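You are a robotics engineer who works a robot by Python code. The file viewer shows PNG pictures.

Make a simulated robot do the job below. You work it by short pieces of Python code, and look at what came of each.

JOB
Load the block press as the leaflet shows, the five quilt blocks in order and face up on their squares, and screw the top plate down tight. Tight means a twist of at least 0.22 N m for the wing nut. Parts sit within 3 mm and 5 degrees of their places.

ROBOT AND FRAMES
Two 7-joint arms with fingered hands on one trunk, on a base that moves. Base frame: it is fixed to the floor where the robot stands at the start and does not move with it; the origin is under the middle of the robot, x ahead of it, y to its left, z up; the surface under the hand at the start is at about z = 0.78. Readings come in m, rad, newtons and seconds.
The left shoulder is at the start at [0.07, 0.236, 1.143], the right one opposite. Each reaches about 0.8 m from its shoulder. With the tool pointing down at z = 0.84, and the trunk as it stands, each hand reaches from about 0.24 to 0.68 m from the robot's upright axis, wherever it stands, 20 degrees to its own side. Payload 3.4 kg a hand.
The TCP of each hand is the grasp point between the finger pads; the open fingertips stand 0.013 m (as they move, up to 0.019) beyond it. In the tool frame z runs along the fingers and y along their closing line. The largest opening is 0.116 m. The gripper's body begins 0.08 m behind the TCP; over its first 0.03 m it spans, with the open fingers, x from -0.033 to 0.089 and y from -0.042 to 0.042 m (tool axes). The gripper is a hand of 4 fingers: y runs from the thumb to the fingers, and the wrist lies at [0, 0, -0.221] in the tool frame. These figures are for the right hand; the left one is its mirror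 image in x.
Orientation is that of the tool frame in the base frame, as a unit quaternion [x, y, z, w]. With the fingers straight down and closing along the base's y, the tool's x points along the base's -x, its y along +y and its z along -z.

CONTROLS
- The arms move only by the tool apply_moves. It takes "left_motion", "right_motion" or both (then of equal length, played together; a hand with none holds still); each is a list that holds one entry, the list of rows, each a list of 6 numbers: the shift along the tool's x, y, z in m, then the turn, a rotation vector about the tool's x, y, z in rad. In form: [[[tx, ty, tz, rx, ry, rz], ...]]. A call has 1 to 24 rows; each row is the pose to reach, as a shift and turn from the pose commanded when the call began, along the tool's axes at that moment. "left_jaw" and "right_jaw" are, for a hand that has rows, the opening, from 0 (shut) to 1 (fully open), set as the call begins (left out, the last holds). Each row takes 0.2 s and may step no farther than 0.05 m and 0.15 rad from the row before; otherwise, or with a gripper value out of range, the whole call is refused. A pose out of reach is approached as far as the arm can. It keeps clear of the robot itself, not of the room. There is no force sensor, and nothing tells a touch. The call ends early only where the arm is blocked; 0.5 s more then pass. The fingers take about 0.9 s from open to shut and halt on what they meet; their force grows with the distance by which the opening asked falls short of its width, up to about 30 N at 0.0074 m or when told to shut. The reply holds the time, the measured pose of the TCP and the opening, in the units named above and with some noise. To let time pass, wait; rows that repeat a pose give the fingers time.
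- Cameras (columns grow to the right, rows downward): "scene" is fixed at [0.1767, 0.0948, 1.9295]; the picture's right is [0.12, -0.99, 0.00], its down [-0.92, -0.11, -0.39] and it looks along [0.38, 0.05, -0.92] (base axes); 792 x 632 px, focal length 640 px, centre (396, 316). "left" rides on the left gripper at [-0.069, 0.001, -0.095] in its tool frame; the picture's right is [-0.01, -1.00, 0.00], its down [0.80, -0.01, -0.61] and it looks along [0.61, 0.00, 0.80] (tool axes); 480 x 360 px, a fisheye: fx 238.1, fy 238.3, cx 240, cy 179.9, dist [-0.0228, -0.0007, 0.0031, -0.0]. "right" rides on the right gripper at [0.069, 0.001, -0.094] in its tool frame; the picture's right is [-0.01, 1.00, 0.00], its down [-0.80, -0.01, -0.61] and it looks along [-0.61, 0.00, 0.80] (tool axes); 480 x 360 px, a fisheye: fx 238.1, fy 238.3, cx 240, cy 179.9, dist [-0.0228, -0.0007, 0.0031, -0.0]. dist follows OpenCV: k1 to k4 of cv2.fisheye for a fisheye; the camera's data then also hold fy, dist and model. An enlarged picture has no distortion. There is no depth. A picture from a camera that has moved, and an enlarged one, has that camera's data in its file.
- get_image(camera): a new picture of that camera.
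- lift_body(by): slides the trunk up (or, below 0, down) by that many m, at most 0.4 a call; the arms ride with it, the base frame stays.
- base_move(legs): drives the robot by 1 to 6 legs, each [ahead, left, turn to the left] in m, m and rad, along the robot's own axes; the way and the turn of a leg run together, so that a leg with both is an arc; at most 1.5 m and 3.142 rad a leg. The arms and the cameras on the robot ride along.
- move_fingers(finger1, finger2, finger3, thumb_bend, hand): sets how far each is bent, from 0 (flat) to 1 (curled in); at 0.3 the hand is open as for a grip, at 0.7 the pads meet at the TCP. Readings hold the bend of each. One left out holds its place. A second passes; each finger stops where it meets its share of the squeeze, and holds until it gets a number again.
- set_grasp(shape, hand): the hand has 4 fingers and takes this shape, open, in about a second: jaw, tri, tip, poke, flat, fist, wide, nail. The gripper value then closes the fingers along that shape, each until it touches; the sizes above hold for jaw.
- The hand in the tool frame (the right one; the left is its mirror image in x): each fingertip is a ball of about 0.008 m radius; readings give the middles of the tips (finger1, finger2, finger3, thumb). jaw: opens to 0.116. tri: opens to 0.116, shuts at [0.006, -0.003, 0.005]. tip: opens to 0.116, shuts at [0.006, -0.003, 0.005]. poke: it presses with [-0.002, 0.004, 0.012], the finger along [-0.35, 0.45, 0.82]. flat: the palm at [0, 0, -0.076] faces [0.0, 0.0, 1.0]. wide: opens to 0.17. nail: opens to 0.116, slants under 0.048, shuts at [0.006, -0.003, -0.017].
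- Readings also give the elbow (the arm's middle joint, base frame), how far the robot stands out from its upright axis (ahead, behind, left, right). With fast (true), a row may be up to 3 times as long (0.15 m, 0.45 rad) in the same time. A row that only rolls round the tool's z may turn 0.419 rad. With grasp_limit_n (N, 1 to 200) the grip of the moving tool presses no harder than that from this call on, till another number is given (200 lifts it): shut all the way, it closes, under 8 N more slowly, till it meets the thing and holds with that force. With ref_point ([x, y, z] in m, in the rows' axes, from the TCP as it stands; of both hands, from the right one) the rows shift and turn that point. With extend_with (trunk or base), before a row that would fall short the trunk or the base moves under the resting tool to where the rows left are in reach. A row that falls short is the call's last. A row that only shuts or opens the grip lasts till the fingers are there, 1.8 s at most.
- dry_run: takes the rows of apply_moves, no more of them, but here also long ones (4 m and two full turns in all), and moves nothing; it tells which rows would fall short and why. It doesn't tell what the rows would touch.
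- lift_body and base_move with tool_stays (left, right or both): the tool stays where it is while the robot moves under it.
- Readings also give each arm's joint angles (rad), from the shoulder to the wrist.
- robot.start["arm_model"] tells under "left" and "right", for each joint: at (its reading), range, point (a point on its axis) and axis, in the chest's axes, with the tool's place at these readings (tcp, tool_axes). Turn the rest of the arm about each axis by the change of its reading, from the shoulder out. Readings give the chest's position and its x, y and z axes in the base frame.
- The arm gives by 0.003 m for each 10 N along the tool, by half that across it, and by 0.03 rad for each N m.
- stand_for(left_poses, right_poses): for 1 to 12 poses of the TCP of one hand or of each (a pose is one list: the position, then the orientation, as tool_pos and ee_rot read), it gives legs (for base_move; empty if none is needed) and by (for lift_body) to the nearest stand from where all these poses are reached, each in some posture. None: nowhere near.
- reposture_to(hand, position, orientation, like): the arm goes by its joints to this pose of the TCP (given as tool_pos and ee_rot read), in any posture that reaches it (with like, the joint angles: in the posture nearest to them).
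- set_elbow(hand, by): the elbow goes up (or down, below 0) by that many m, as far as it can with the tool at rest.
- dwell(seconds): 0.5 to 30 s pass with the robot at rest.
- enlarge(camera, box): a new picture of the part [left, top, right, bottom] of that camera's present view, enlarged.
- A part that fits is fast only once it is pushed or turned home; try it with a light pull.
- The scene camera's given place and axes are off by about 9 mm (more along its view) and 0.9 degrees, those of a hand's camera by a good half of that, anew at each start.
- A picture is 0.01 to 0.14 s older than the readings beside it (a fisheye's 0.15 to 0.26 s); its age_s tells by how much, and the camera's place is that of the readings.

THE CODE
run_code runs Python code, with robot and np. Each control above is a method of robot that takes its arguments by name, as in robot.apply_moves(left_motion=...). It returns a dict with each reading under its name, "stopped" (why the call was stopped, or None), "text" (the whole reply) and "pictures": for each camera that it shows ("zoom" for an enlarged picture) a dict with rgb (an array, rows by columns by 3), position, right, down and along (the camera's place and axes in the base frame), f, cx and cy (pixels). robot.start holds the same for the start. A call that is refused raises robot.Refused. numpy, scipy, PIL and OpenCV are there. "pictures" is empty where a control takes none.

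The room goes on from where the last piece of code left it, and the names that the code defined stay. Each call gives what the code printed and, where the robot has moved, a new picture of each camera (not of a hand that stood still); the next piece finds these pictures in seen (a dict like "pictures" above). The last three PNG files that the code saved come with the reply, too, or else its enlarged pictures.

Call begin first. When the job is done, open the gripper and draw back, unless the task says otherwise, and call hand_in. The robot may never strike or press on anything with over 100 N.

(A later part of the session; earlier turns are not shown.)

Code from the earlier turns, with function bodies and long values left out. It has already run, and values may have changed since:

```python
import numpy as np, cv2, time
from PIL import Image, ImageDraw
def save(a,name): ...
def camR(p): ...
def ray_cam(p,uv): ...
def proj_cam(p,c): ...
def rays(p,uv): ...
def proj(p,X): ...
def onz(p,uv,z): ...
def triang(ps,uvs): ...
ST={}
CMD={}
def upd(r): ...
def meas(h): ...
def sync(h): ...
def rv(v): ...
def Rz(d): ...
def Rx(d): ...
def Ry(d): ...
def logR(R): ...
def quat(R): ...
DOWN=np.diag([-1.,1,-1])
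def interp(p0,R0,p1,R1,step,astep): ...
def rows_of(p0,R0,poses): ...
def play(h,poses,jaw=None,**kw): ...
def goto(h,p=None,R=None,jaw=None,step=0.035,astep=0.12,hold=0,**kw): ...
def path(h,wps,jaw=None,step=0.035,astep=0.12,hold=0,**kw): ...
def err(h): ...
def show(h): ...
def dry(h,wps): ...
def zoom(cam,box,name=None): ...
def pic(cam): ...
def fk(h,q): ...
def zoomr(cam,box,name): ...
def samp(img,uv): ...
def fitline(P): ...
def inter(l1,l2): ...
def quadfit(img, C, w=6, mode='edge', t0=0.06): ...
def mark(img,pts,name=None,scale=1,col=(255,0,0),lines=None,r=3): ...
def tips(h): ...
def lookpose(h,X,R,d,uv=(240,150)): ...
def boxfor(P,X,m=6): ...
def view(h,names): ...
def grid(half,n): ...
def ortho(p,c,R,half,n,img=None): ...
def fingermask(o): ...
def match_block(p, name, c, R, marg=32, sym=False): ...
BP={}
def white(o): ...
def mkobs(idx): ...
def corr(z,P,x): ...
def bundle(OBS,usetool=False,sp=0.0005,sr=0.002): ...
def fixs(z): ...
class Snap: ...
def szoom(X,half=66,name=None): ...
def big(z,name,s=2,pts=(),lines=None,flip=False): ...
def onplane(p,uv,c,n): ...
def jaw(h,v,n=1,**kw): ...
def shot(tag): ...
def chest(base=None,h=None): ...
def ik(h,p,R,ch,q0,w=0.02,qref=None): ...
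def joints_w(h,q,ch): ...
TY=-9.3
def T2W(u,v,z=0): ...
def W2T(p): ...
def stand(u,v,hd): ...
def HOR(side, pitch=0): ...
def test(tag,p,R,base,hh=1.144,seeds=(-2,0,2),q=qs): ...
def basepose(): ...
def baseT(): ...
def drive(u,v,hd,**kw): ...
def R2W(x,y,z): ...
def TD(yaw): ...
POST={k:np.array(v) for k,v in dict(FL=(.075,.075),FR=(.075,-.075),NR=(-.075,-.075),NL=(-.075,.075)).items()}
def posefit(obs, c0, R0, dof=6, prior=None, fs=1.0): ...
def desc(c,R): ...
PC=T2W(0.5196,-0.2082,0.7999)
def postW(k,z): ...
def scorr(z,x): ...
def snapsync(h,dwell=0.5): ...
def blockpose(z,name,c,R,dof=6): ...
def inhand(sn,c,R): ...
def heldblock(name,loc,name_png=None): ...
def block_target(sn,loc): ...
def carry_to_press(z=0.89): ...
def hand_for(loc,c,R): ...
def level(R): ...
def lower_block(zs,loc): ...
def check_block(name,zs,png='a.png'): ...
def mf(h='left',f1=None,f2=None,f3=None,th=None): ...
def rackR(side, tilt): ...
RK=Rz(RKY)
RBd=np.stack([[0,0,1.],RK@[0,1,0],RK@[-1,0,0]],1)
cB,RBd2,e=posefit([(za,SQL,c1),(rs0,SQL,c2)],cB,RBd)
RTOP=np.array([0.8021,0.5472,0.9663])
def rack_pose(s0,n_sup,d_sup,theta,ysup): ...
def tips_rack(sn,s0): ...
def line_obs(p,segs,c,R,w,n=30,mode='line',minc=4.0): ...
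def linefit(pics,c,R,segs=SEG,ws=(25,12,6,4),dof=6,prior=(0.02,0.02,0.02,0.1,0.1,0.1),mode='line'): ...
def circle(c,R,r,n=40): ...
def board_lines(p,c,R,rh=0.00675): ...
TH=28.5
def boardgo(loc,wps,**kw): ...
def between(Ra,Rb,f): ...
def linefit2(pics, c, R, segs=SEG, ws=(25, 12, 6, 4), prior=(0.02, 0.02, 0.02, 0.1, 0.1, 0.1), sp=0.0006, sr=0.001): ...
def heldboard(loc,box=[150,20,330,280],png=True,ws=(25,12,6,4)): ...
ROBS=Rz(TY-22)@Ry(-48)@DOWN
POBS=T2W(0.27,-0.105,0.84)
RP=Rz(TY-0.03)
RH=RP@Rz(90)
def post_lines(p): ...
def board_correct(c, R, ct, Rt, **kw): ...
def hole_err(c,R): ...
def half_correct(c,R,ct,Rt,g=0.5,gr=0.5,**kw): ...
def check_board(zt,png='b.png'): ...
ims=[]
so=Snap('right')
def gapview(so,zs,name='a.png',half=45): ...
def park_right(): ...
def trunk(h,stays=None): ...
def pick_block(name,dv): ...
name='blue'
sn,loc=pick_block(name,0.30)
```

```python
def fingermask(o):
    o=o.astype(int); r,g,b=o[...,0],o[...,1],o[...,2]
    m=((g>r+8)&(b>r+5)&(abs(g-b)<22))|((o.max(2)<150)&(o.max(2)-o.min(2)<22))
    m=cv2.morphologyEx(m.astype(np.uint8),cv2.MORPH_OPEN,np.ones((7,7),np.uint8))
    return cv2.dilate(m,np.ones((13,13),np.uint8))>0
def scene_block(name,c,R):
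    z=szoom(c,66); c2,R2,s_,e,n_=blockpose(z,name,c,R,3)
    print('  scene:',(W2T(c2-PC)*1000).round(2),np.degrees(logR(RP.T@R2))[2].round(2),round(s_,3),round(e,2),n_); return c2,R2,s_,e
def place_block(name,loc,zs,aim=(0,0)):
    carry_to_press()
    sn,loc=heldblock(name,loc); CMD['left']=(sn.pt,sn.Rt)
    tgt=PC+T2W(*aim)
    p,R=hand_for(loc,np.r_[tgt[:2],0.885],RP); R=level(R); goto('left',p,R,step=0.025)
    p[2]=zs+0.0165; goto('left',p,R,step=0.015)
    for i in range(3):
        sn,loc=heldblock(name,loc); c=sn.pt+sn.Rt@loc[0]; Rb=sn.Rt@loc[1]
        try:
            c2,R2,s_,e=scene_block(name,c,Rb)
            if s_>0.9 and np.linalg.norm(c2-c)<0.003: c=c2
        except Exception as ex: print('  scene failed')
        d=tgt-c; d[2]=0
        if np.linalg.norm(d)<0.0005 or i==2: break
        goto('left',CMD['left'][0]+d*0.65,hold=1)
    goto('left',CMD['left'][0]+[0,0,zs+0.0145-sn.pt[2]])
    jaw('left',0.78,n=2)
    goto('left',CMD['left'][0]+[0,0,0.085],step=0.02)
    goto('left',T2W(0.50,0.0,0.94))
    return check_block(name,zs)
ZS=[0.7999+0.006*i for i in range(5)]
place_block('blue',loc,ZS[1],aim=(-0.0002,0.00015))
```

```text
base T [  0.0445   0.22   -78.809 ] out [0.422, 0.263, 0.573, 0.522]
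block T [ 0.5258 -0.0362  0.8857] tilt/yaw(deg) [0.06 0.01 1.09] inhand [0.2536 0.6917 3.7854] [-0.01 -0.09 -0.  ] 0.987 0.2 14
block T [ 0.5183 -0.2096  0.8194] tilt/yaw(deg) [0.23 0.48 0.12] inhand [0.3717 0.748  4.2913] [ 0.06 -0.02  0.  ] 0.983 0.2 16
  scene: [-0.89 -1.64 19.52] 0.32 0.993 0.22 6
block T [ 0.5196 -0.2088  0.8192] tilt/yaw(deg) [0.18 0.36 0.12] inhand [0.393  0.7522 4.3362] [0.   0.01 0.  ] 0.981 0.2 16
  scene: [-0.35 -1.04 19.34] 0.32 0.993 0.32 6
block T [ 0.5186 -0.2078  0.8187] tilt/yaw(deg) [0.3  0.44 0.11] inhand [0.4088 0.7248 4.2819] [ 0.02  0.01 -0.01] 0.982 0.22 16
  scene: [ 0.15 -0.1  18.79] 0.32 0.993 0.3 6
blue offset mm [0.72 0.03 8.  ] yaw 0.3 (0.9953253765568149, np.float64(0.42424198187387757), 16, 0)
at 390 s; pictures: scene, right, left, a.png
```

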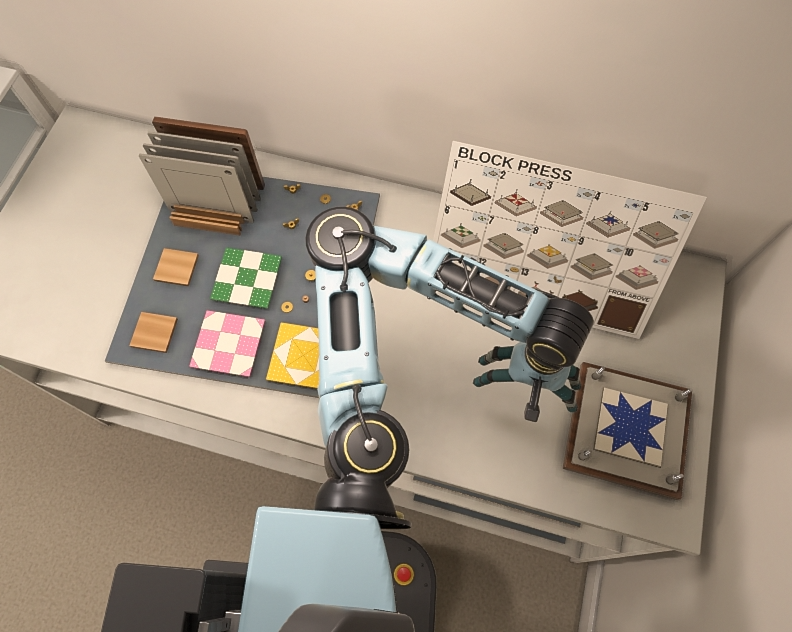

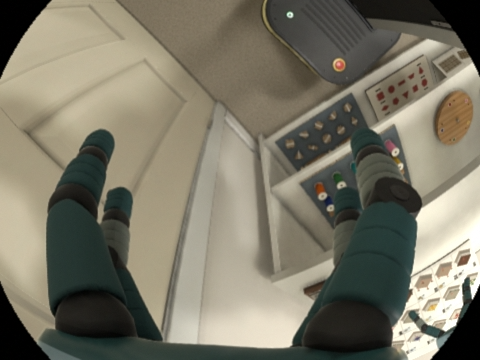

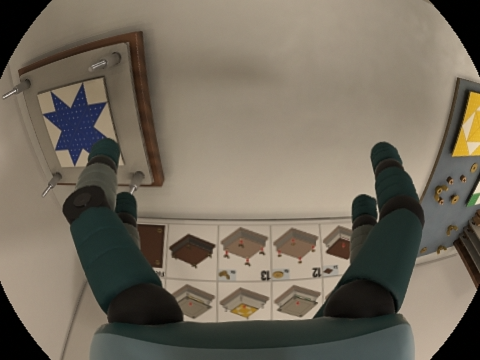

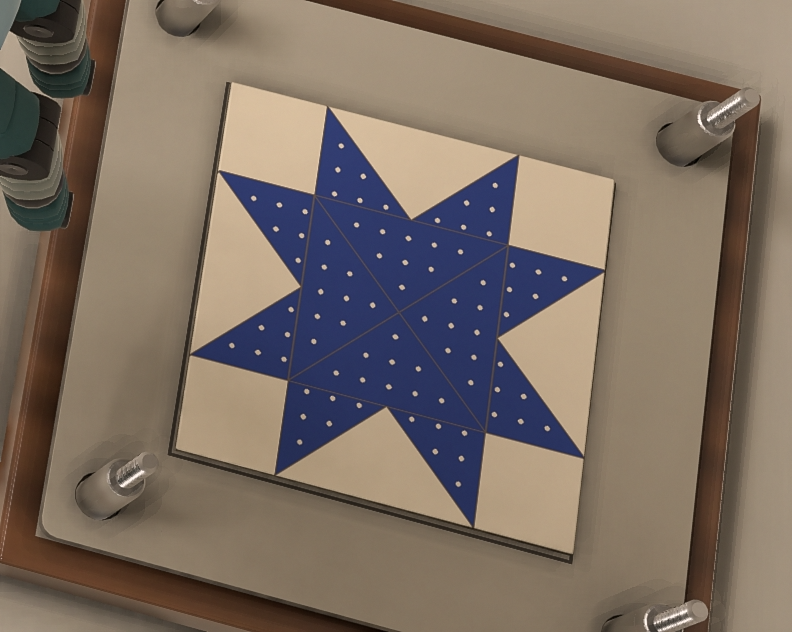

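```python
def hover_rack(s0):
    goto('left',T2W(0.50,0.05,1.0)); upd(robot.set_grasp(shape='jaw',hand='left')); jaw('left',1.0,grasp_limit_n=200)
    zs=szoom(cB+RK@[s0,0,0],80)
    drive(0.04,0.95,-80)
    path('left',[(T2W(0.56,0.72,1.05),TD(135)),rack_pose(s0,0.0153,-0.07,TH,0.028)])
    mf(f1=0.6,f2=0.6,f3=0.56,th=0.56); mf(f1=0.6,f2=0.6,f3=0.56,th=0.56)
    sn=snapsync('left'); print(sn.tips*1000)
    z=sn.zoom([150,0,350,200])
    (c,R),hp,info=linefit2([(z,0),(zs,None)],cB+RK@[s0,0,0],RBd)
    top=((c+R@[0.09,0,0])-RTOP)@RK*1000-[s0*1000,0,0]
    print('board',(c-cB)@RK*1000,np.degrees(logR(R@RBd.T)),info,'top',top)
    E=[RTOP+RK@np.array([s,y,0]) for s in(s0+top[0]/1000,s0+top[0]/1000+0.004,s0+0.0274) for y in(-.09,.09)]
    big(z,'a.png',2,lines=[proj(z,E[i:i+2]) for i in(0,2,4)]+board_lines(z,*hp[0])[:4])
    return sn,c,R,top/1000
s0=0.0274
sn,c,R,top=hover_rack(s0)
```

```text
base T [  0.0403   0.949  -79.7317] out [0.4, 0.263, 0.557, 0.522]
[[-19.2  23.2   4.3]
 [ 19.1  22.8   5. ]
 [ 19.  -27.7   4.7]
 [-17.8 -27.4   3.9]]
board [28.393  -0.9152  1.2035] [ 0.0487  1.9168 -0.173 ] (0.12, [90, 92], 172, array([0.5, 1. , 0.8])) top [ 3.9549 -0.8392  1.1346]
at 404 s; pictures: scene, right, left, a.png
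```

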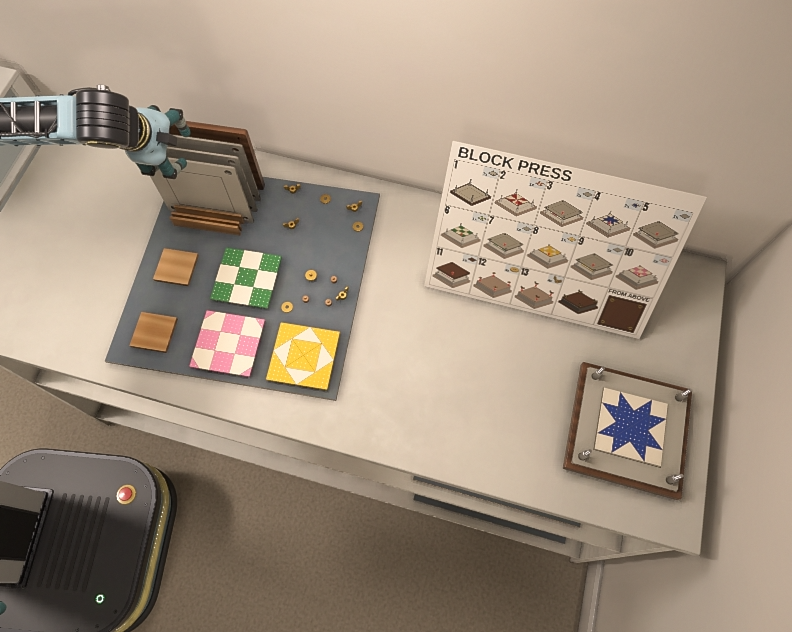

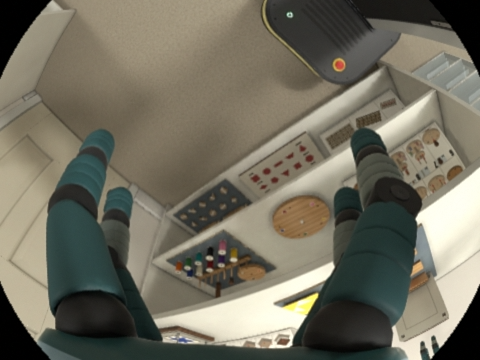

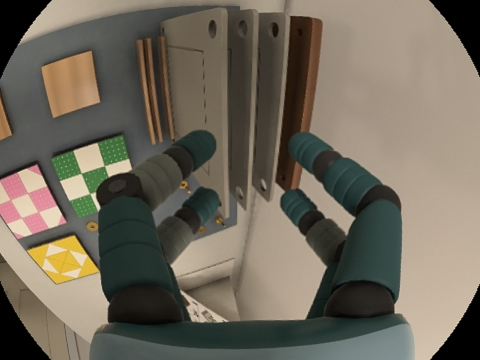

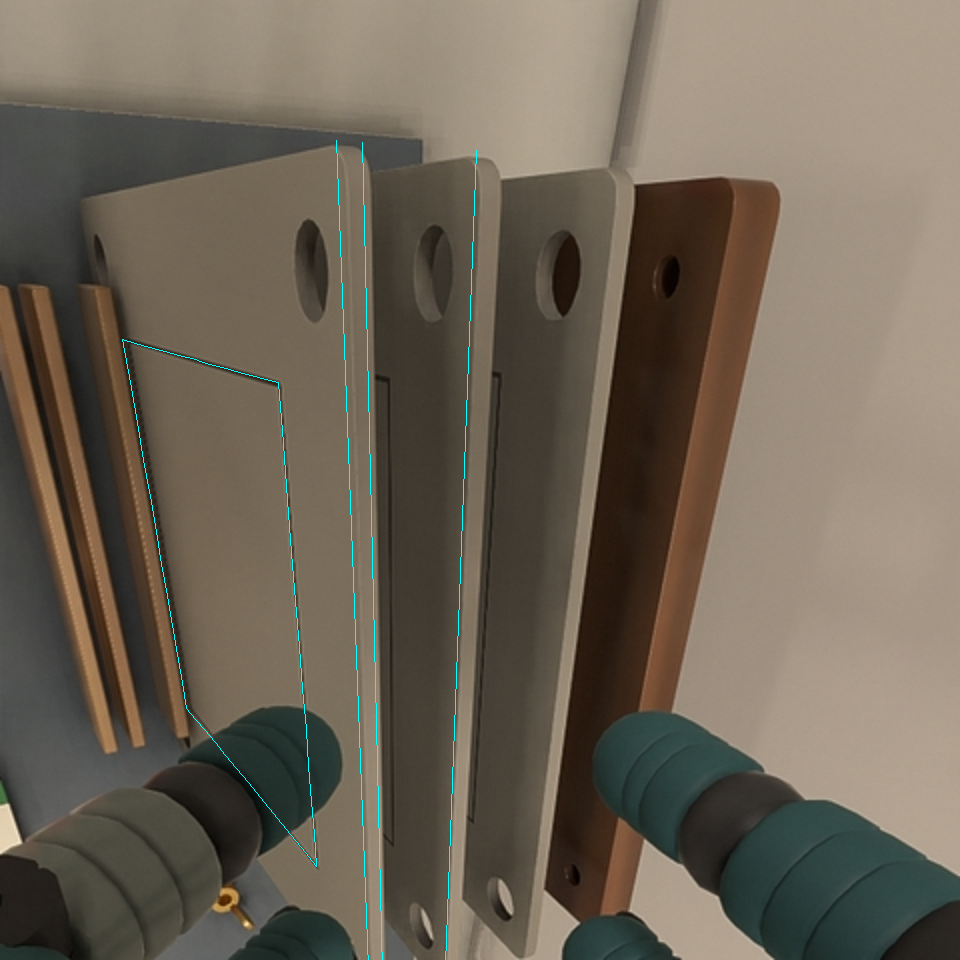

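```python
def grip_board(s0,d=0.028):
    goto('left',*rack_pose(s0,0.015,-0.012,TH,0.028),step=0.015)
    sn=snapsync('left'); print(tips_rack(sn,s0).ravel())
    path('left',[rack_pose(s0,0.0148,-0.008,TH,0.028),rack_pose(s0,0.0148,0.010,TH,0.028),rack_pose(s0,0.0165,d,TH,0.028)],step=0.004)
    sn=Snap('left'); t=tips_rack(sn,s0); print(t.ravel())
    assert t[2:,2].max()<-d*1000+4
    mf(f1=0.83,f2=0.83); mf(f3=0.72,th=0.72); sn=Snap('left'); print(tips_rack(sn,s0).ravel(),ST['left_bend'])
    loc=inhand(sn,cB+RK@[s0-0.002,0,0],RBd)
    sn,loc,c,R=heldboard(loc,png=False)
    goto('left',CMD['left'][0]+RK@[0.002,0,0.046],step=0.007)
    sn,loc,c,R=heldboard(loc); print((c-cB)@RK*1000,np.degrees(logR(R@RBd.T))); show('left')
    return sn,loc,c,R
sn,loc,c,R=grip_board(s0)
```

```text
[-31.1549  18.8589 -12.3747 -30.4578 -19.4426 -12.594   13.9344 -19.1944  11.4812  13.2789  17.6079  11.8441]
[-29.1777  19.0652 -50.8369 -28.4033 -19.2341 -51.1609  15.7953 -18.969  -26.7321  15.0643  17.8307 -26.2685]
[-11.2267  18.715  -22.0429 -12.0333 -18.6831 -21.1961   5.3358 -18.9551 -30.2945   5.6942  19.8472 -32.1839] [0.8, 0.8, 0.63, 0.68]
board d(mm) [208.24 879.92  76.84] rot [ 73.11 -65.68 -64.22] inhand [ 0.3 18.1 54.3] drot [ 1.44 -0.11 -0.01] (0.03, [75, 73], 144, array([-0.6,  0.6, -0.2])) [ -7.   -9.1  -6.9 -10.2 -17.8   6.1 -17.    7.9]
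board d(mm) [218.34 880.82 116.68] rot [ 76.15 -67.97 -60.98] inhand [ 1.4 14.6 58.6] drot [ 3.75  0.14 -1.25] (0.04, [82, 65], 138, array([ 0.2, -0. , -0.1])) [ -5.8  -8.2  -6.9 -10.2 -18.    7.4 -16.    8.3]
[34.9866 -0.6537 40.2982] [-1.0109 -5.3043  1.196 ]
left pos [0.8215 0.5468 0.976 ] errmm [0.5 0.7 0.7] errdeg [ 0.12 -0.24 -0.18] gap 0.0044 q [ 1.22  1.63 -1.13  1.71  1.1  -1.64 -1.6 ] elbow [0.7043, 0.8599, 1.1489]
at 414 s; pictures: scene, left, a.png, b.png
```

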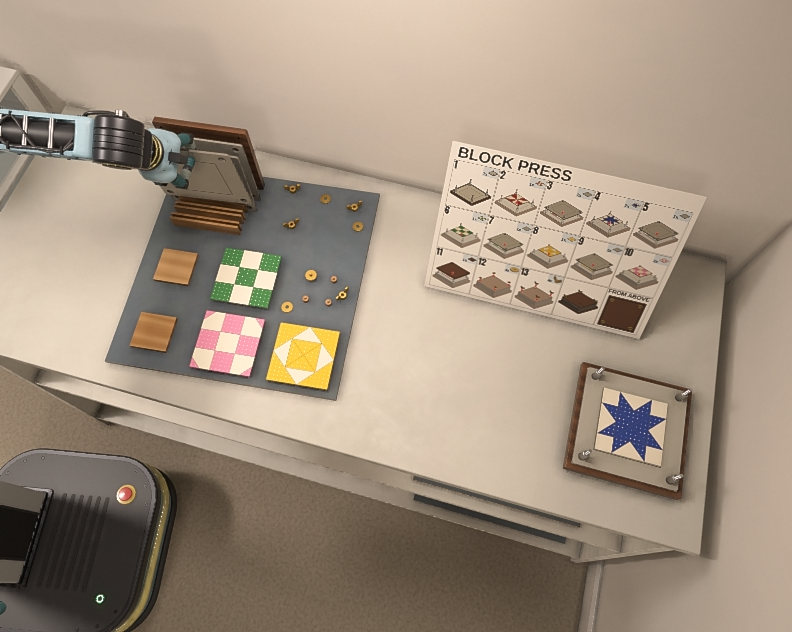

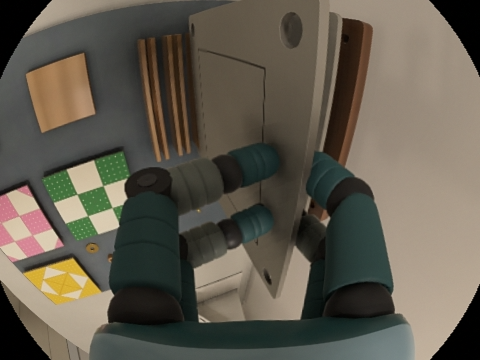

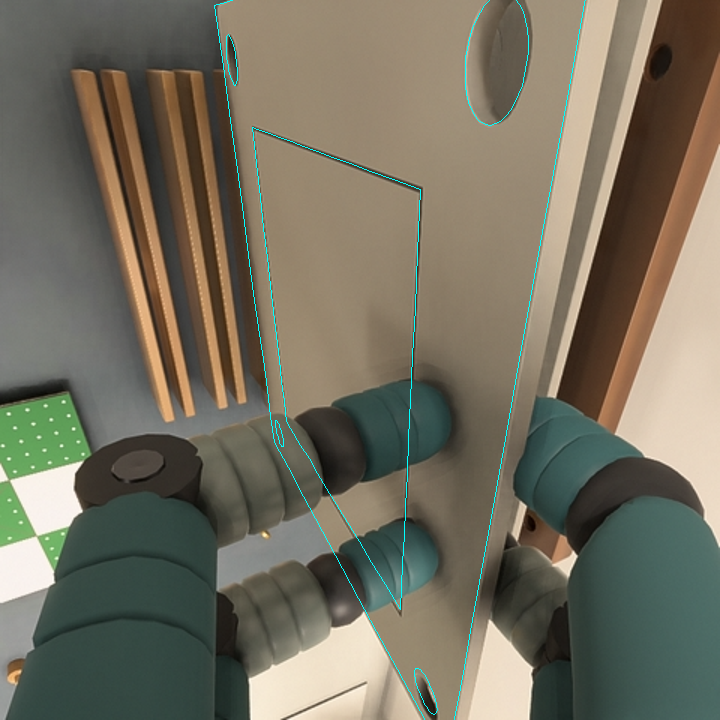

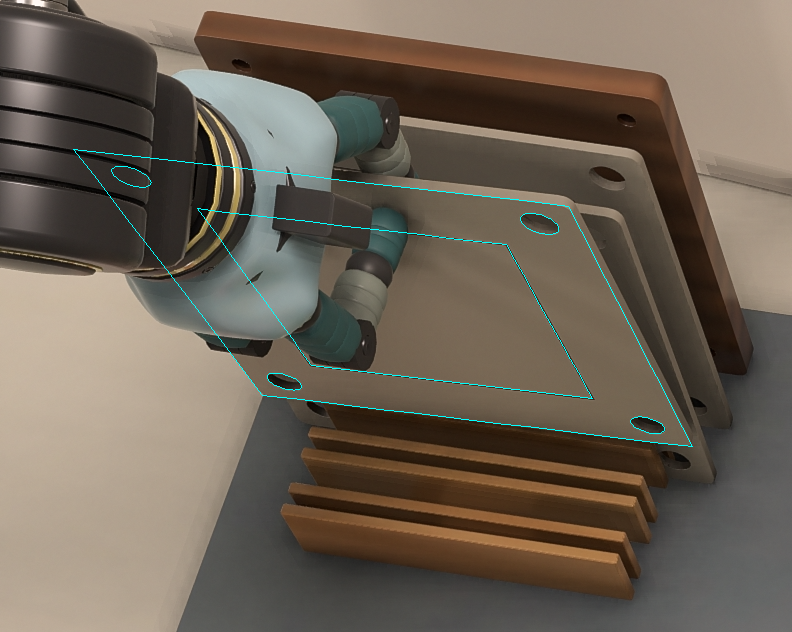

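```python
def bring_board(sn,loc,c,R,held=None,zt=0.068,obs=True):
    held=held or heldboard
    CMD['left']=(sn.pt,sn.Rt)
    boardgo(loc,[(c+RK@[-0.03,0,0.015],R),(T2W(0.56,0.62,0.95),R)],step=0.02,astep=0.08)
    Rhang=R
    drive(0.04,0.44,-80)
    boardgo(loc,[(T2W(0.53,0.08,0.925),between(Rhang,RH,0.55))],step=0.02,astep=0.08)
    trunk(1.005,'left'); snapsync('left')
    boardgo(loc,[(T2W(0.52,0.02,0.90),RH)],step=0.02,astep=0.08)
    sn,loc,c,R=held(loc,png=False); CMD['left']=(sn.pt,sn.Rt)
    if obs: path('right',[(T2W(0.10,0.02,0.90),Rz(TY-30)@Ry(-20)@DOWN),(POBS+[0,0,-0.005],ROBS)])
    boardgo(loc,[(PC+[0,0,zt+0.02],RH),(PC+[0,0,zt],RH)],step=0.02)
    sn,loc,c,R=held(loc); show('left'); print(hole_err(c,R).round(2).ravel())
    return sn,loc,c,R
sn,loc,c,R=bring_board(sn,loc,c,R)
so=Snap('right'); zo=so.at(PC+T2W(0,0.02,0.04),75); big(zo,'c.png',1.5,flip=True)
```

```text
base T [  0.041    0.4377 -79.726 ] out [0.459, 0.263, 0.565, 0.522]
board d(mm) [  0.91 229.43  99.74] rot [0.58 1.39 0.48] inhand [ 2.  13.  57.1] drot [ 0.68  0.2  -1.34] (0.11, [80, 120], 198, array([-0.7,  0.6, -0.2])) [ -7.6  -9.4  -9.2 -12.1 -18.6   7.3 -16.    8.3]
board d(mm) [ 1.3  -0.08 67.46] rot [0.02 0.5  0.1 ] inhand [ 2.1 13.  56.8] drot [-0.03 -0.02 -0.14] (0.11, [79, 108], 186, array([0.1, 0.5, 0.4])) [ -7.8  -9.4 -10.1 -12.3 -18.6   7.3 -16.    8.3]
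left pos [ 0.4882 -0.2326  0.8776] errmm [ 0.8 -0.3 -0.3] errdeg [ 0.14  0.26 -0.01] gap 0.0047 q [ 1.39  1.3  -1.47  1.69  1.   -0.39  0.52] elbow [0.6047, 0.2618, 0.9861]
[ 1.17  0.05  1.43  0.05  1.43 -0.21  1.17 -0.21]
at 438 s; pictures: scene, right, left, a.png, b.png, c.png
```

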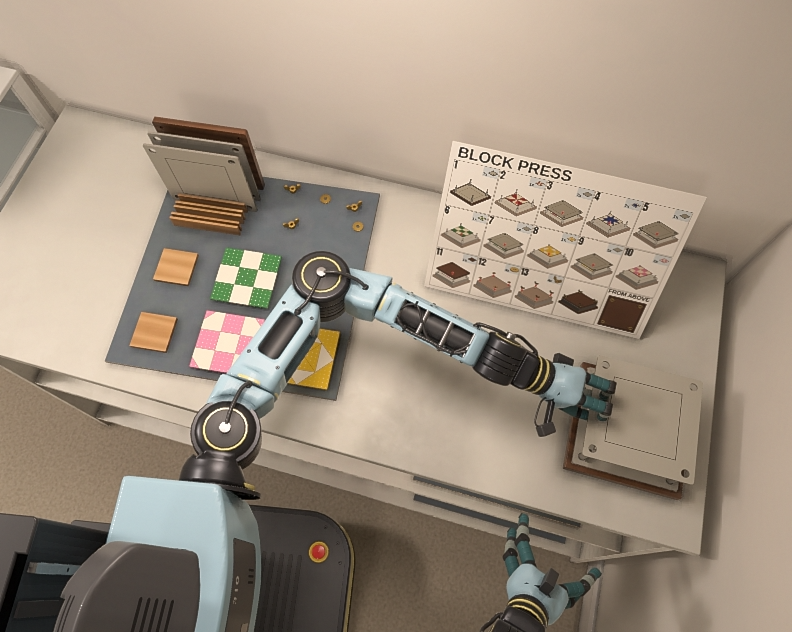

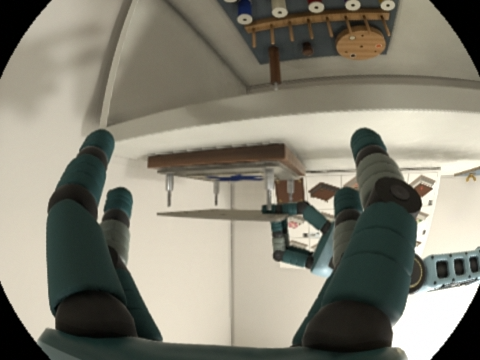

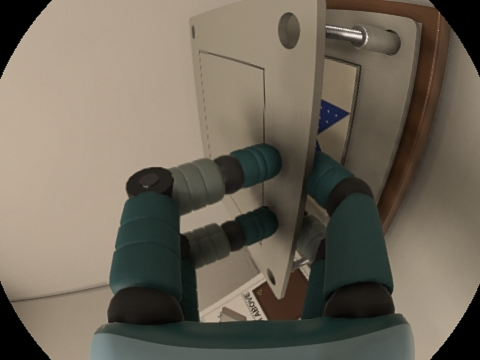

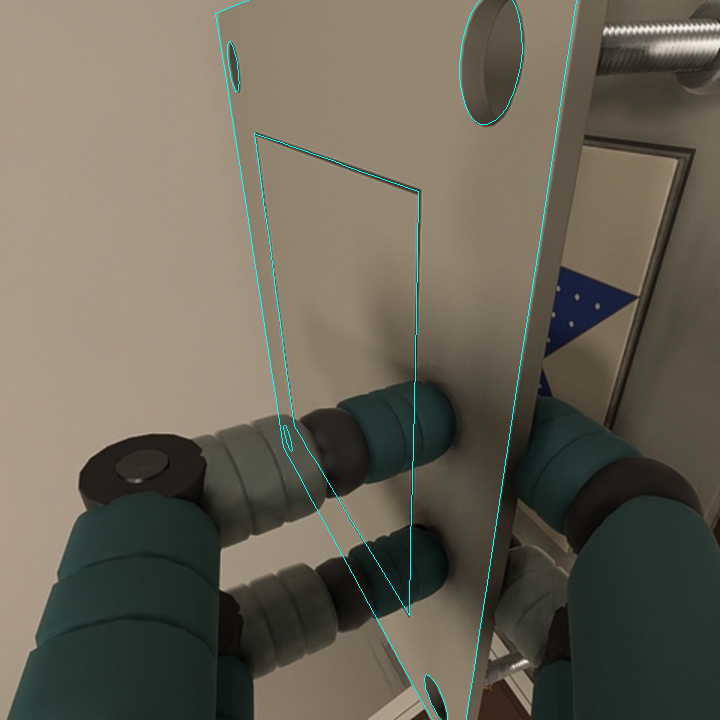

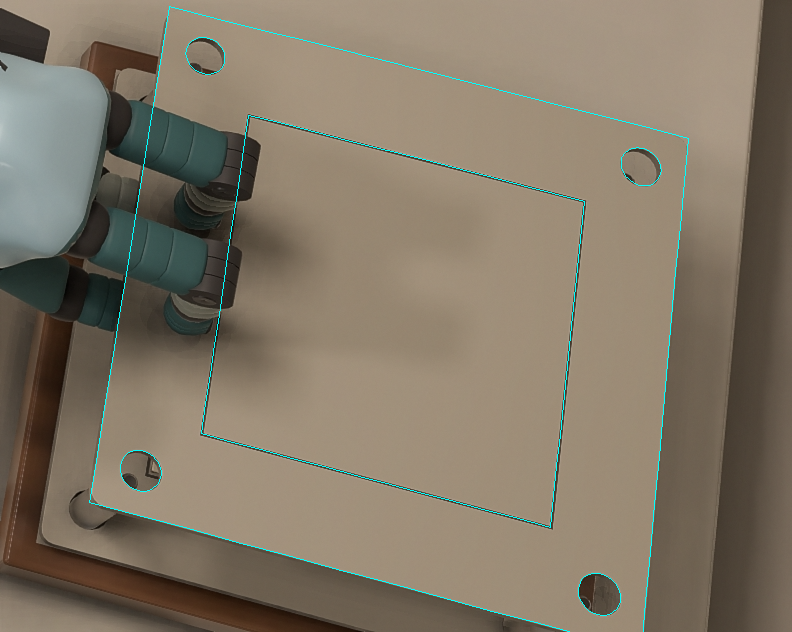

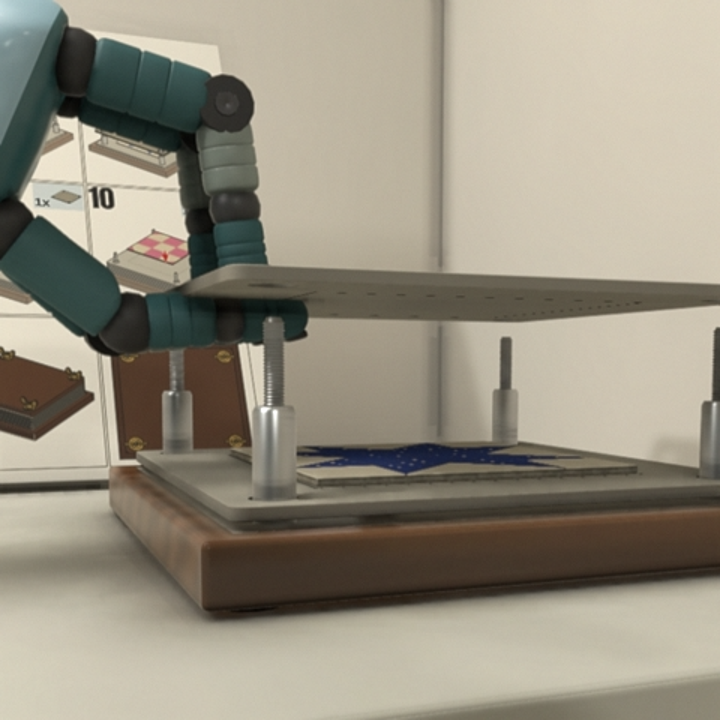

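```python
def seat_board(loc,c,R,zmid,zend):
    half_correct(c,R,PC+[0,0,c[2]-PC[2]],RH,g=0.7)
    goto('left',CMD['left'][0]+[0,0,PC[2]+zmid-c[2]],step=0.006)
    for i in range(4):
        sn,loc,c,R=heldboard(loc,ws=(10,6,4),png=False); e=hole_err(c,R); print(e.round(2).ravel())
        if np.abs(e).max()<0.75 or i==3: break
        half_correct(c,R,PC+[0,0,zmid],RH,hold=1)
    goto('left',CMD['left'][0]+[0,0,PC[2]+zend-c[2]],step=0.002)
    sn,loc,c,R=heldboard(loc,ws=(15,8,4),png=False); print(hole_err(c,R).round(2).ravel())
    return sn,loc,c,R
def side(name=None,half=75,dz=0.03):
    a=so.at(PC+T2W(0,0.0,dz),half)['rgb'][::-1,::-1]
    if name: save(np.array(Image.fromarray(np.ascontiguousarray(a)).resize((960,960),Image.BICUBIC)),name)
    return a
sn,loc,c,R=seat_board(loc,c,R,0.039,0.0325); side('a.png')
```

```text
board d(mm) [ 1.22 -0.16 39.28] rot [-0.21 -0.03  0.14] inhand [ 2.1 13.  56.7] drot [ 0.03 -0.03  0.07] (0.08, [80, 108], 185, array([0.3, 0.2, 0.2])) [ -7.8  -9.4 -10.1 -12.3 -18.6   7.3 -16.    8.3]
[ 1.03  0.03  1.4   0.03  1.4  -0.34  1.03 -0.34]
board d(mm) [ 1.26 -0.15 39.28] rot [-0.21 -0.06  0.14] inhand [ 2.1 13.  56.7] drot [-0.   -0.   -0.02] (0.09, [81, 108], 186, array([0.4, 0.2, 0.3])) [ -7.8  -9.4 -10.1 -12.3 -18.6   7.3 -16.    8.3]
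[ 1.08  0.03  1.45  0.03  1.45 -0.34  1.08 -0.34]
board d(mm) [ 0.2  -0.7  38.72] rot [-0.07  0.01  0.12] inhand [ 2.2 13.  57.1] drot [-0.04  0.05  0.03] (0.07, [81, 107], 185, array([-0.5,  0.5, -0.1])) [ -7.8  -9.4 -10.1 -12.3 -18.6   7.3 -16.    8.3]
[ 0.04 -0.53  0.36 -0.53  0.36 -0.86  0.04 -0.86]
board d(mm) [-0.05 -0.01 39.39] rot [0.04 0.03 0.13] inhand [ 2.1 13.  56.5] drot [ 0.04  0.02 -0.04] (0.07, [80, 108], 185, array([-0.6, -0.1, -0.4])) [ -7.8  -9.4 -10.1 -12.3 -18.6   7.3 -16.    8.3]
[-0.22  0.16  0.13  0.16  0.13 -0.19 -0.22 -0.19]
board d(mm) [ 0.08  0.28 32.57] rot [-0.    0.02  0.12] inhand [ 2.1 13.  56.7] drot [-0.01  0.03 -0.01] (0.1, [81, 108], 186, array([-0.6,  0.2, -0.2])) [ -7.8  -9.4 -10.1 -12.3 -18.6   7.3 -16.    8.3]
[-0.08  0.44  0.23  0.44  0.23  0.13 -0.08  0.13]
at 445 s; pictures: scene, left, a.png
```

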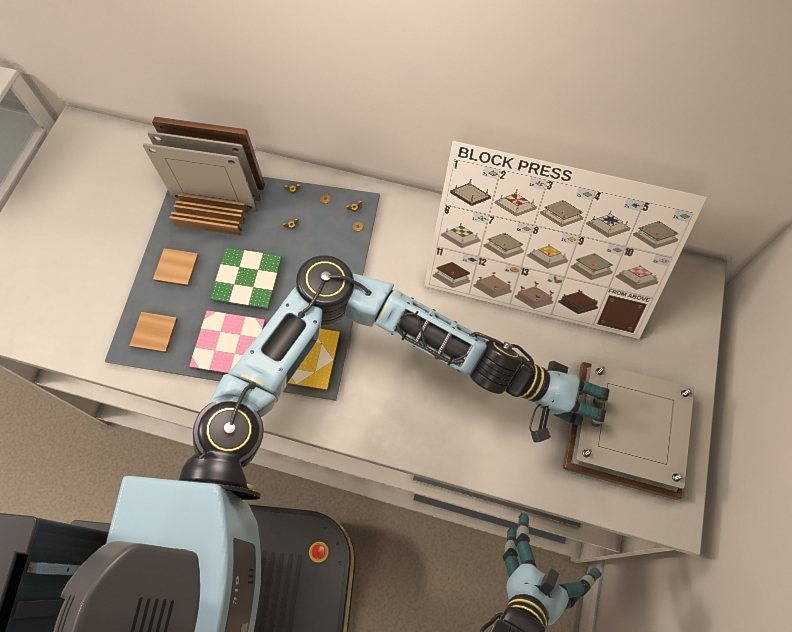

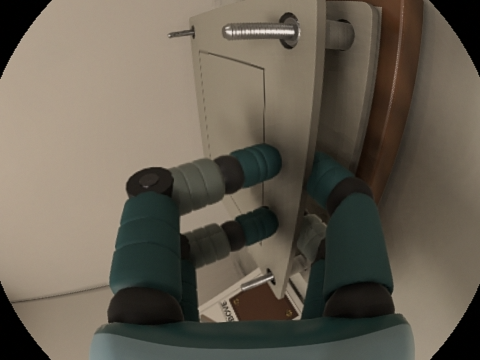

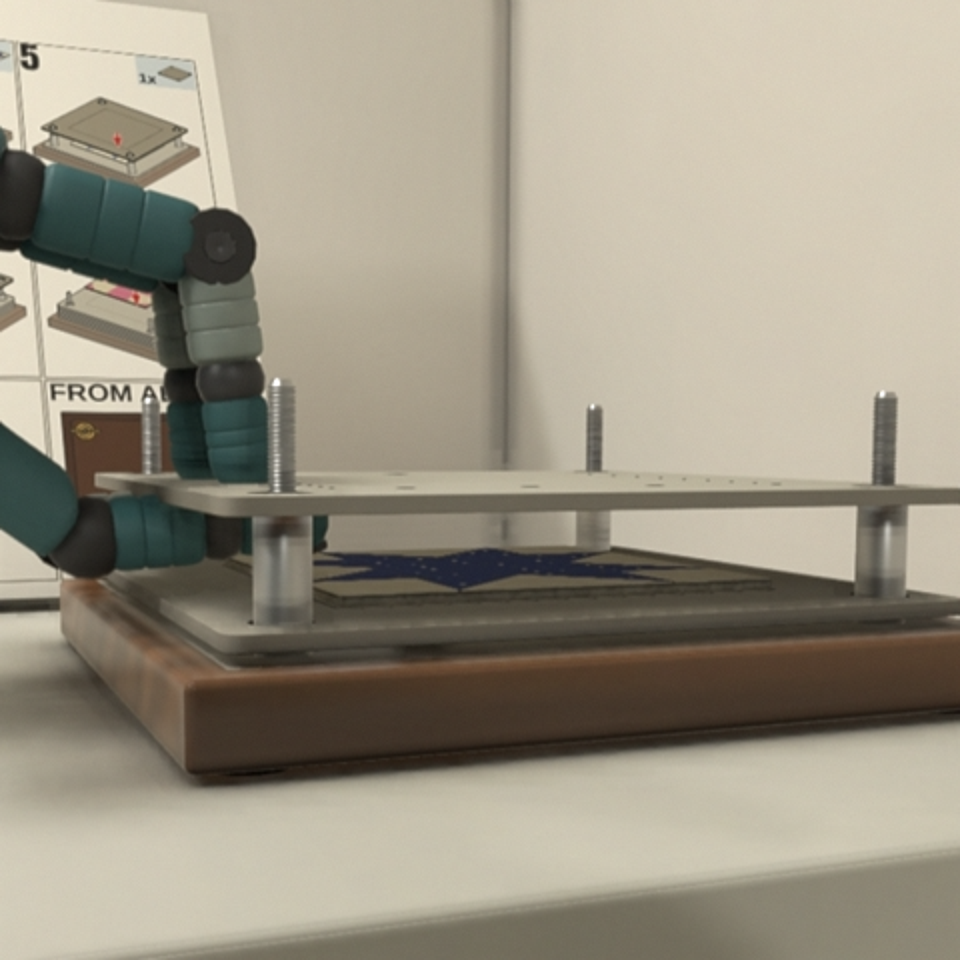

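```python
def release_board(jv=0.17,dz=0.001):
    if dz: goto('left',CMD['left'][0]-[0,0,dz])
    jaw('left',jv,n=2); print((tips('left')[:,1:]*1000).ravel()); a1=side()
    goto('left',CMD['left'][0]+T2W(0,0.024,0),step=0.004); a2=side()
    goto('left',CMD['left'][0]+T2W(0,0.024,0),step=0.002); a3=side()
    goto('left',CMD['left'][0]+T2W(0,0.04,0.01),step=0.01); upd(robot.dwell(seconds=2)); a4=side()
    save(np.vstack([np.hstack([a1,a2]),np.hstack([a3,a4])]),'a.png')
release_board(); check_board(ZS[2])
```

```text
[  8.6   1.1   7.7   1.1 -11.3   1.7 -12.    2. ]
board d(mm) [ 0.5  -0.61 12.03] rot [ 0.01  0.04 -0.08] (0.09, [120], 120, array([], dtype=float64))
at 455 s; pictures: scene, left, a.png, b.png
```

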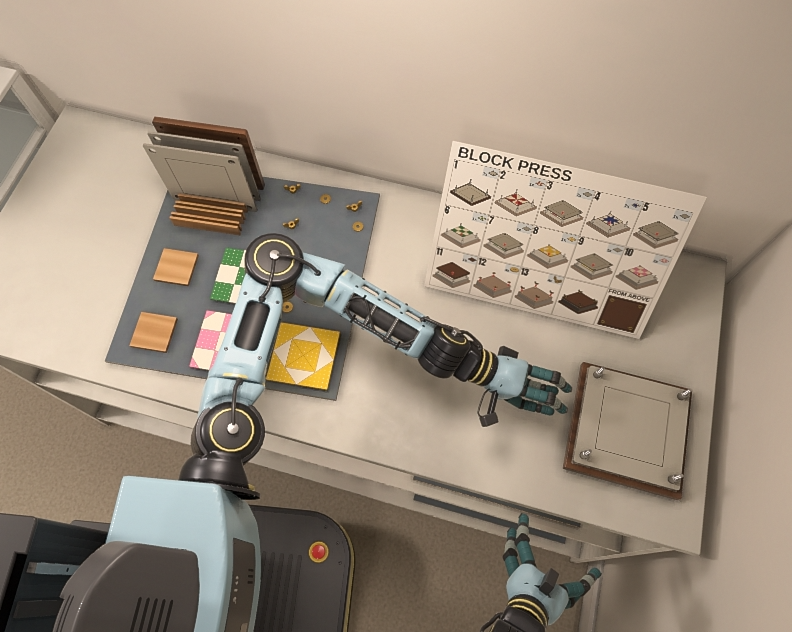

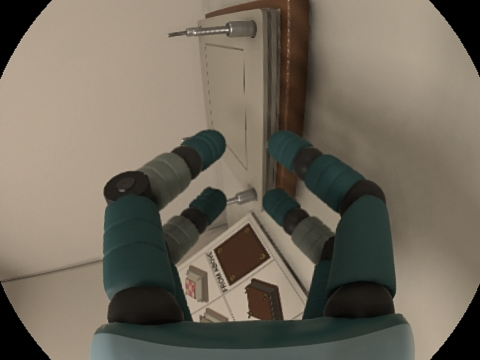

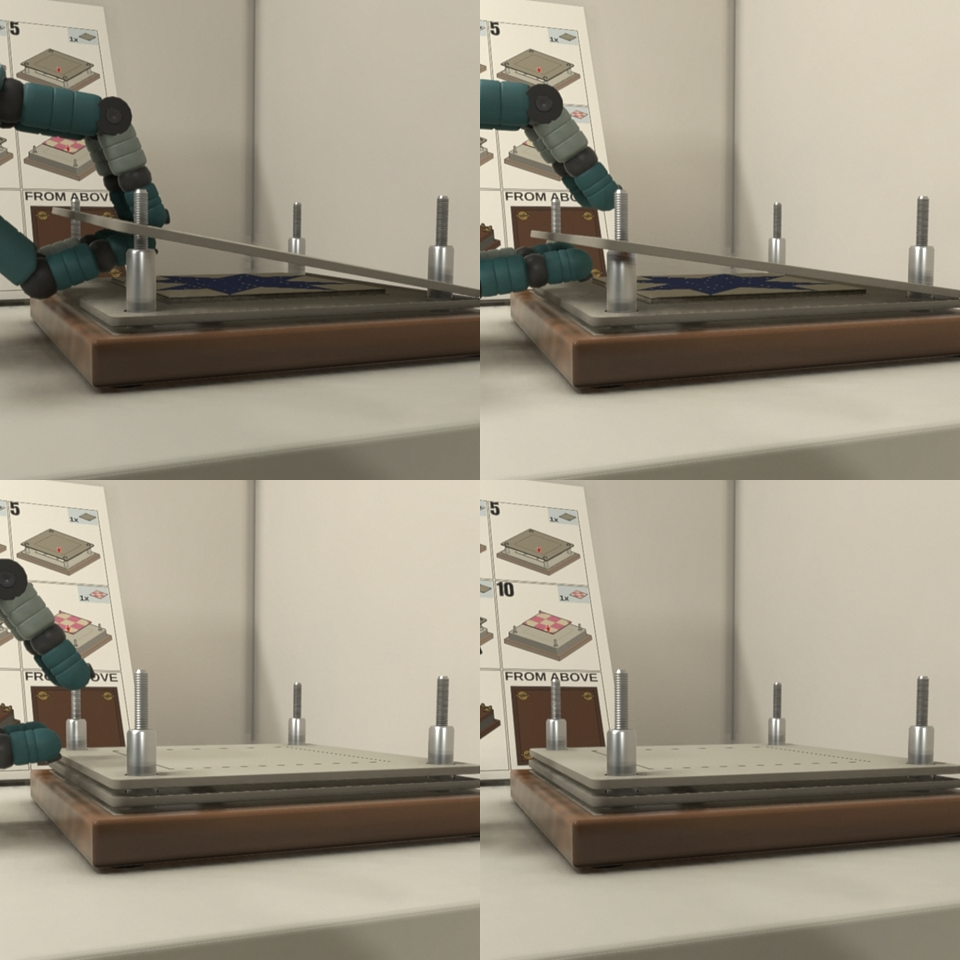

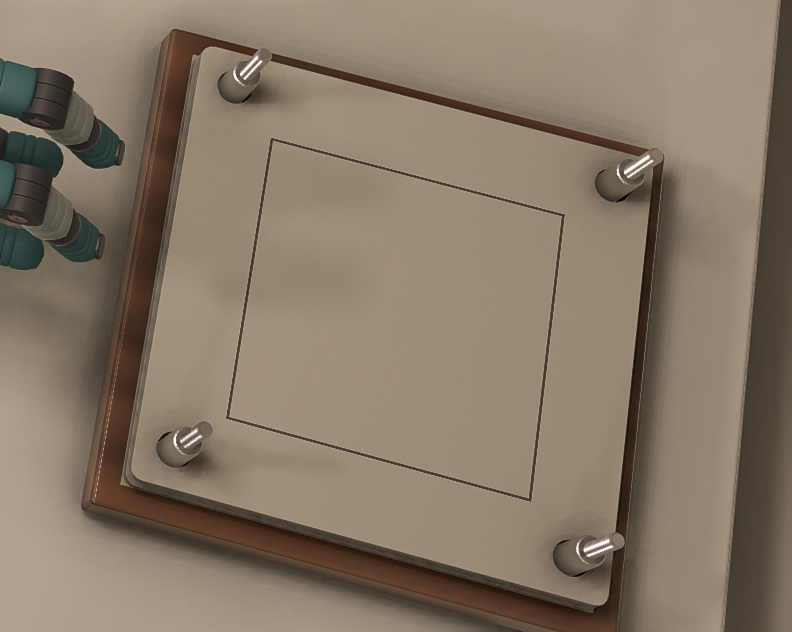

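```python
def gapcheck(zc,name='c.png'):
    global so
    sync('right'); goto('right',T2W(0.25,-0.12,zc-0.009),ROBS); so=Snap('right')
    z=so.at(np.r_[(PC+T2W(-0.057,0))[:2],zc],62)
    vv=np.linspace(0.11,-0.11,1100); zz=np.linspace(0.845,0.79,550)
    V,Z=np.meshgrid(vv,zz); X=np.stack([np.full_like(V,-0.057),V,Z],-1).reshape(-1,3)@RP.T+[PC[0],PC[1],0]
    uv=proj(z,X).reshape(550,1100,2)
    o=cv2.remap(z['rgb'],(uv[...,0]-.5).astype(np.float32),(uv[...,1]-.5).astype(np.float32),cv2.INTER_CUBIC)
    o=np.clip((o/255.)**0.7*255,0,255).astype(np.uint8)
    cam=(so.F['position']-PC)@RP
    def xpix(u,v):
        vp=cam[1]+(v-cam[1])*(-0.057-cam[0])/(u-cam[0]); return int(round((0.11-vp)/0.22*1099))
    for v in(-0.057,0.057): o[:60,xpix(-0.057,v)]=o[-60:,xpix(-0.057,v)]=(255,0,0)
    for v in(-0.075,0.075): o[:120,xpix(-0.075,v)]=(0,0,255)
    print('marks',xpix(-0.057,0.057),xpix(-0.057,-0.057),'posts',xpix(-0.075,0.075),xpix(-0.075,-0.075))
    save(o,name)
gapcheck(0.805)
def after_board():
    park_right()
    path('left',[(T2W(0.52,0.02,0.88),HOR(1,50)),(T2W(0.52,0.12,0.90),TD(135))])
    trunk(1.144,'left')
    goto('left',T2W(0.50,0.12,0.94),TD(180))
after_board()
name='green'; sn,loc=pick_block(name,0.26)
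```

```text
marks 265 834 posts 192 987
base T [  0.0407   0.8097 -79.6629] out [0.456, 0.263, 0.571, 0.52]
block T [0.6157 0.5511 0.7997] tilt/yaw(deg) [ 0.3  -0.15  5.92] inhand [-0.4197  1.8629 50.5576] [ 0.3   0.16 -0.14] 0.991 0.01 16
block T [0.6152 0.5509 0.7998] tilt/yaw(deg) [0.09 0.01 5.88] inhand [ 0.3099 -0.977   4.502 ] [ 0.02  0.02 -0.1 ] 0.975 0.15 16
block T [0.6155 0.5503 0.7999] tilt/yaw(deg) [ 0.21 -0.04  5.85] inhand [ 0.8613 -0.0651  2.6321] [ 0.14  0.   -0.07] 0.976 0.04 16
block T [0.6162 0.5506 0.8034] tilt/yaw(deg) [-0.07  0.03  5.79] inhand [ 0.9027 -0.2702  3.5686] [-0.34 -0.08  0.09] 0.964 0.1 15
0.1108
at 480 s; pictures: scene, right, left, c.png, a.png
```

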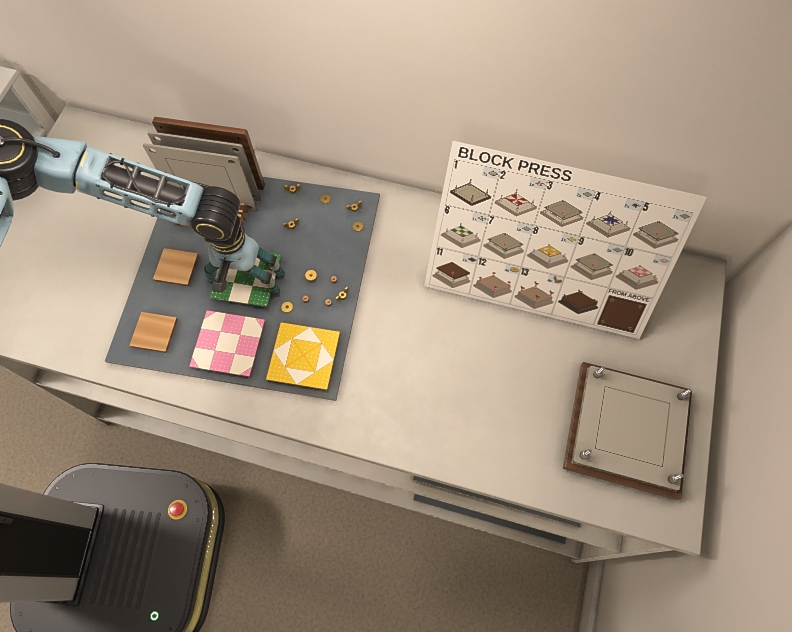

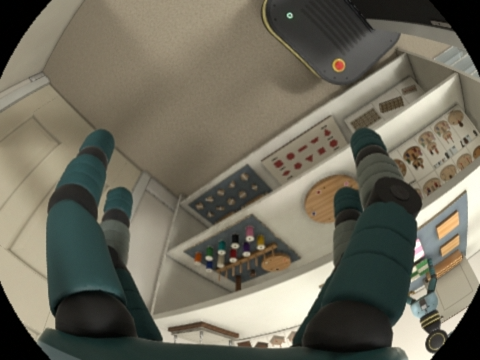

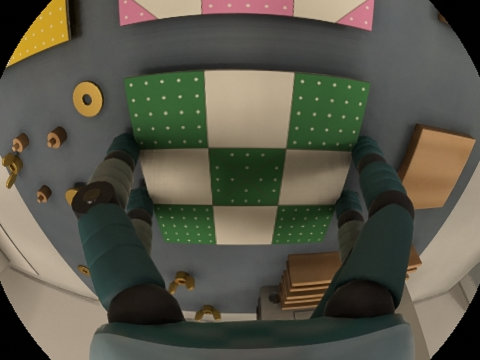

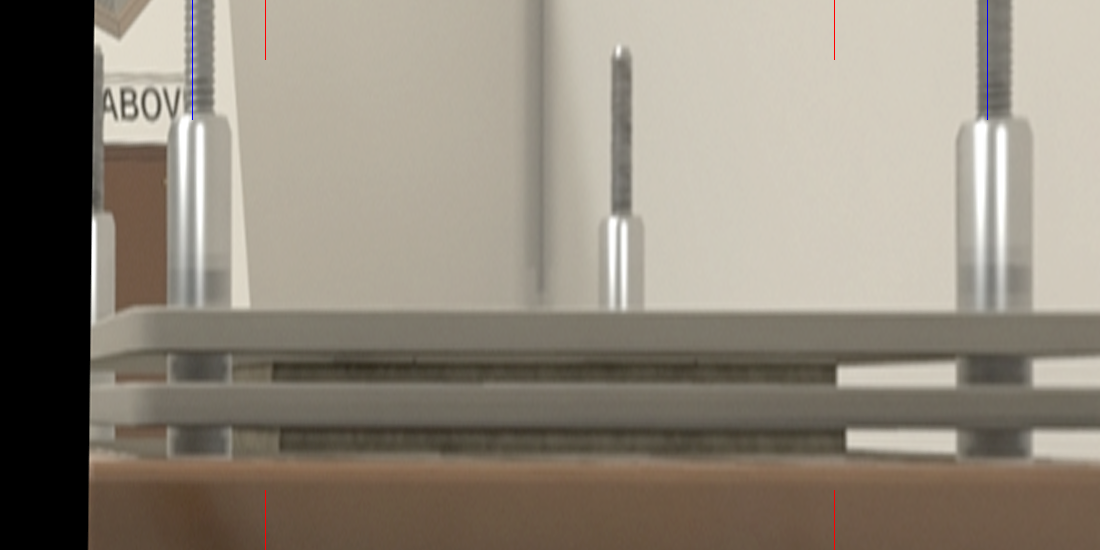

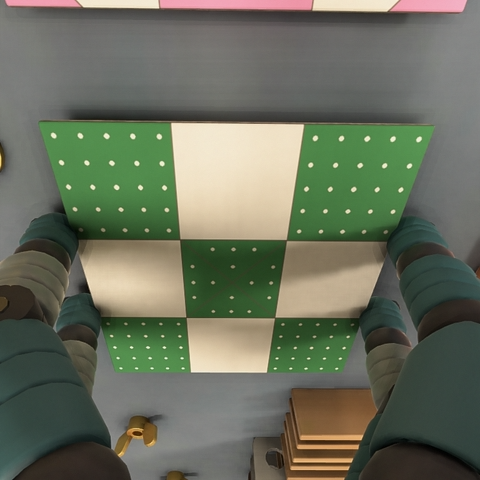

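```python
place_block('green',loc,ZS[2],aim=(0.0001,-0.0002))
z=szoom(np.r_[PC[:2],0.83],88); save(mark(z['rgb'],proj(z,[postW(k,0.8547) for k in POST])),'b.png')
```

```text
base T [  0.0358   0.2243 -79.6972] out [0.42, 0.263, 0.573, 0.519]
block T [ 0.5185 -0.0385  0.8857] tilt/yaw(deg) [-0.27  0.68  0.15] inhand [ 0.8931 -0.4101  3.6548] [ 0.02 -0.77  0.07] 0.983 0.11 12
block T [ 0.5203 -0.2079  0.824 ] tilt/yaw(deg) [-0.25  0.37  0.17] inhand [ 0.962  -0.4812  4.0959] [0.03 0.26 0.09] 0.978 0.08 15
  scene: [ 0.98 -1.03 24.08] 0.33 0.977 0.26 6
block T [ 0.5194 -0.2075  0.824 ] tilt/yaw(deg) [-0.25  0.38  0.11] inhand [ 0.949  -0.4807  4.0936] [ 0.   -0.01 -0.  ] 0.977 0.09 15
  scene: [ 0.16 -0.31 24.08] 0.32 0.977 0.26 6
green offset mm [-0.24 -0.63 14.  ] yaw 0.36 (0.9978738778041222, np.float64(0.2699481393855375), 16, 2)
at 497 s; pictures: scene, right, left, a.png, b.png
```

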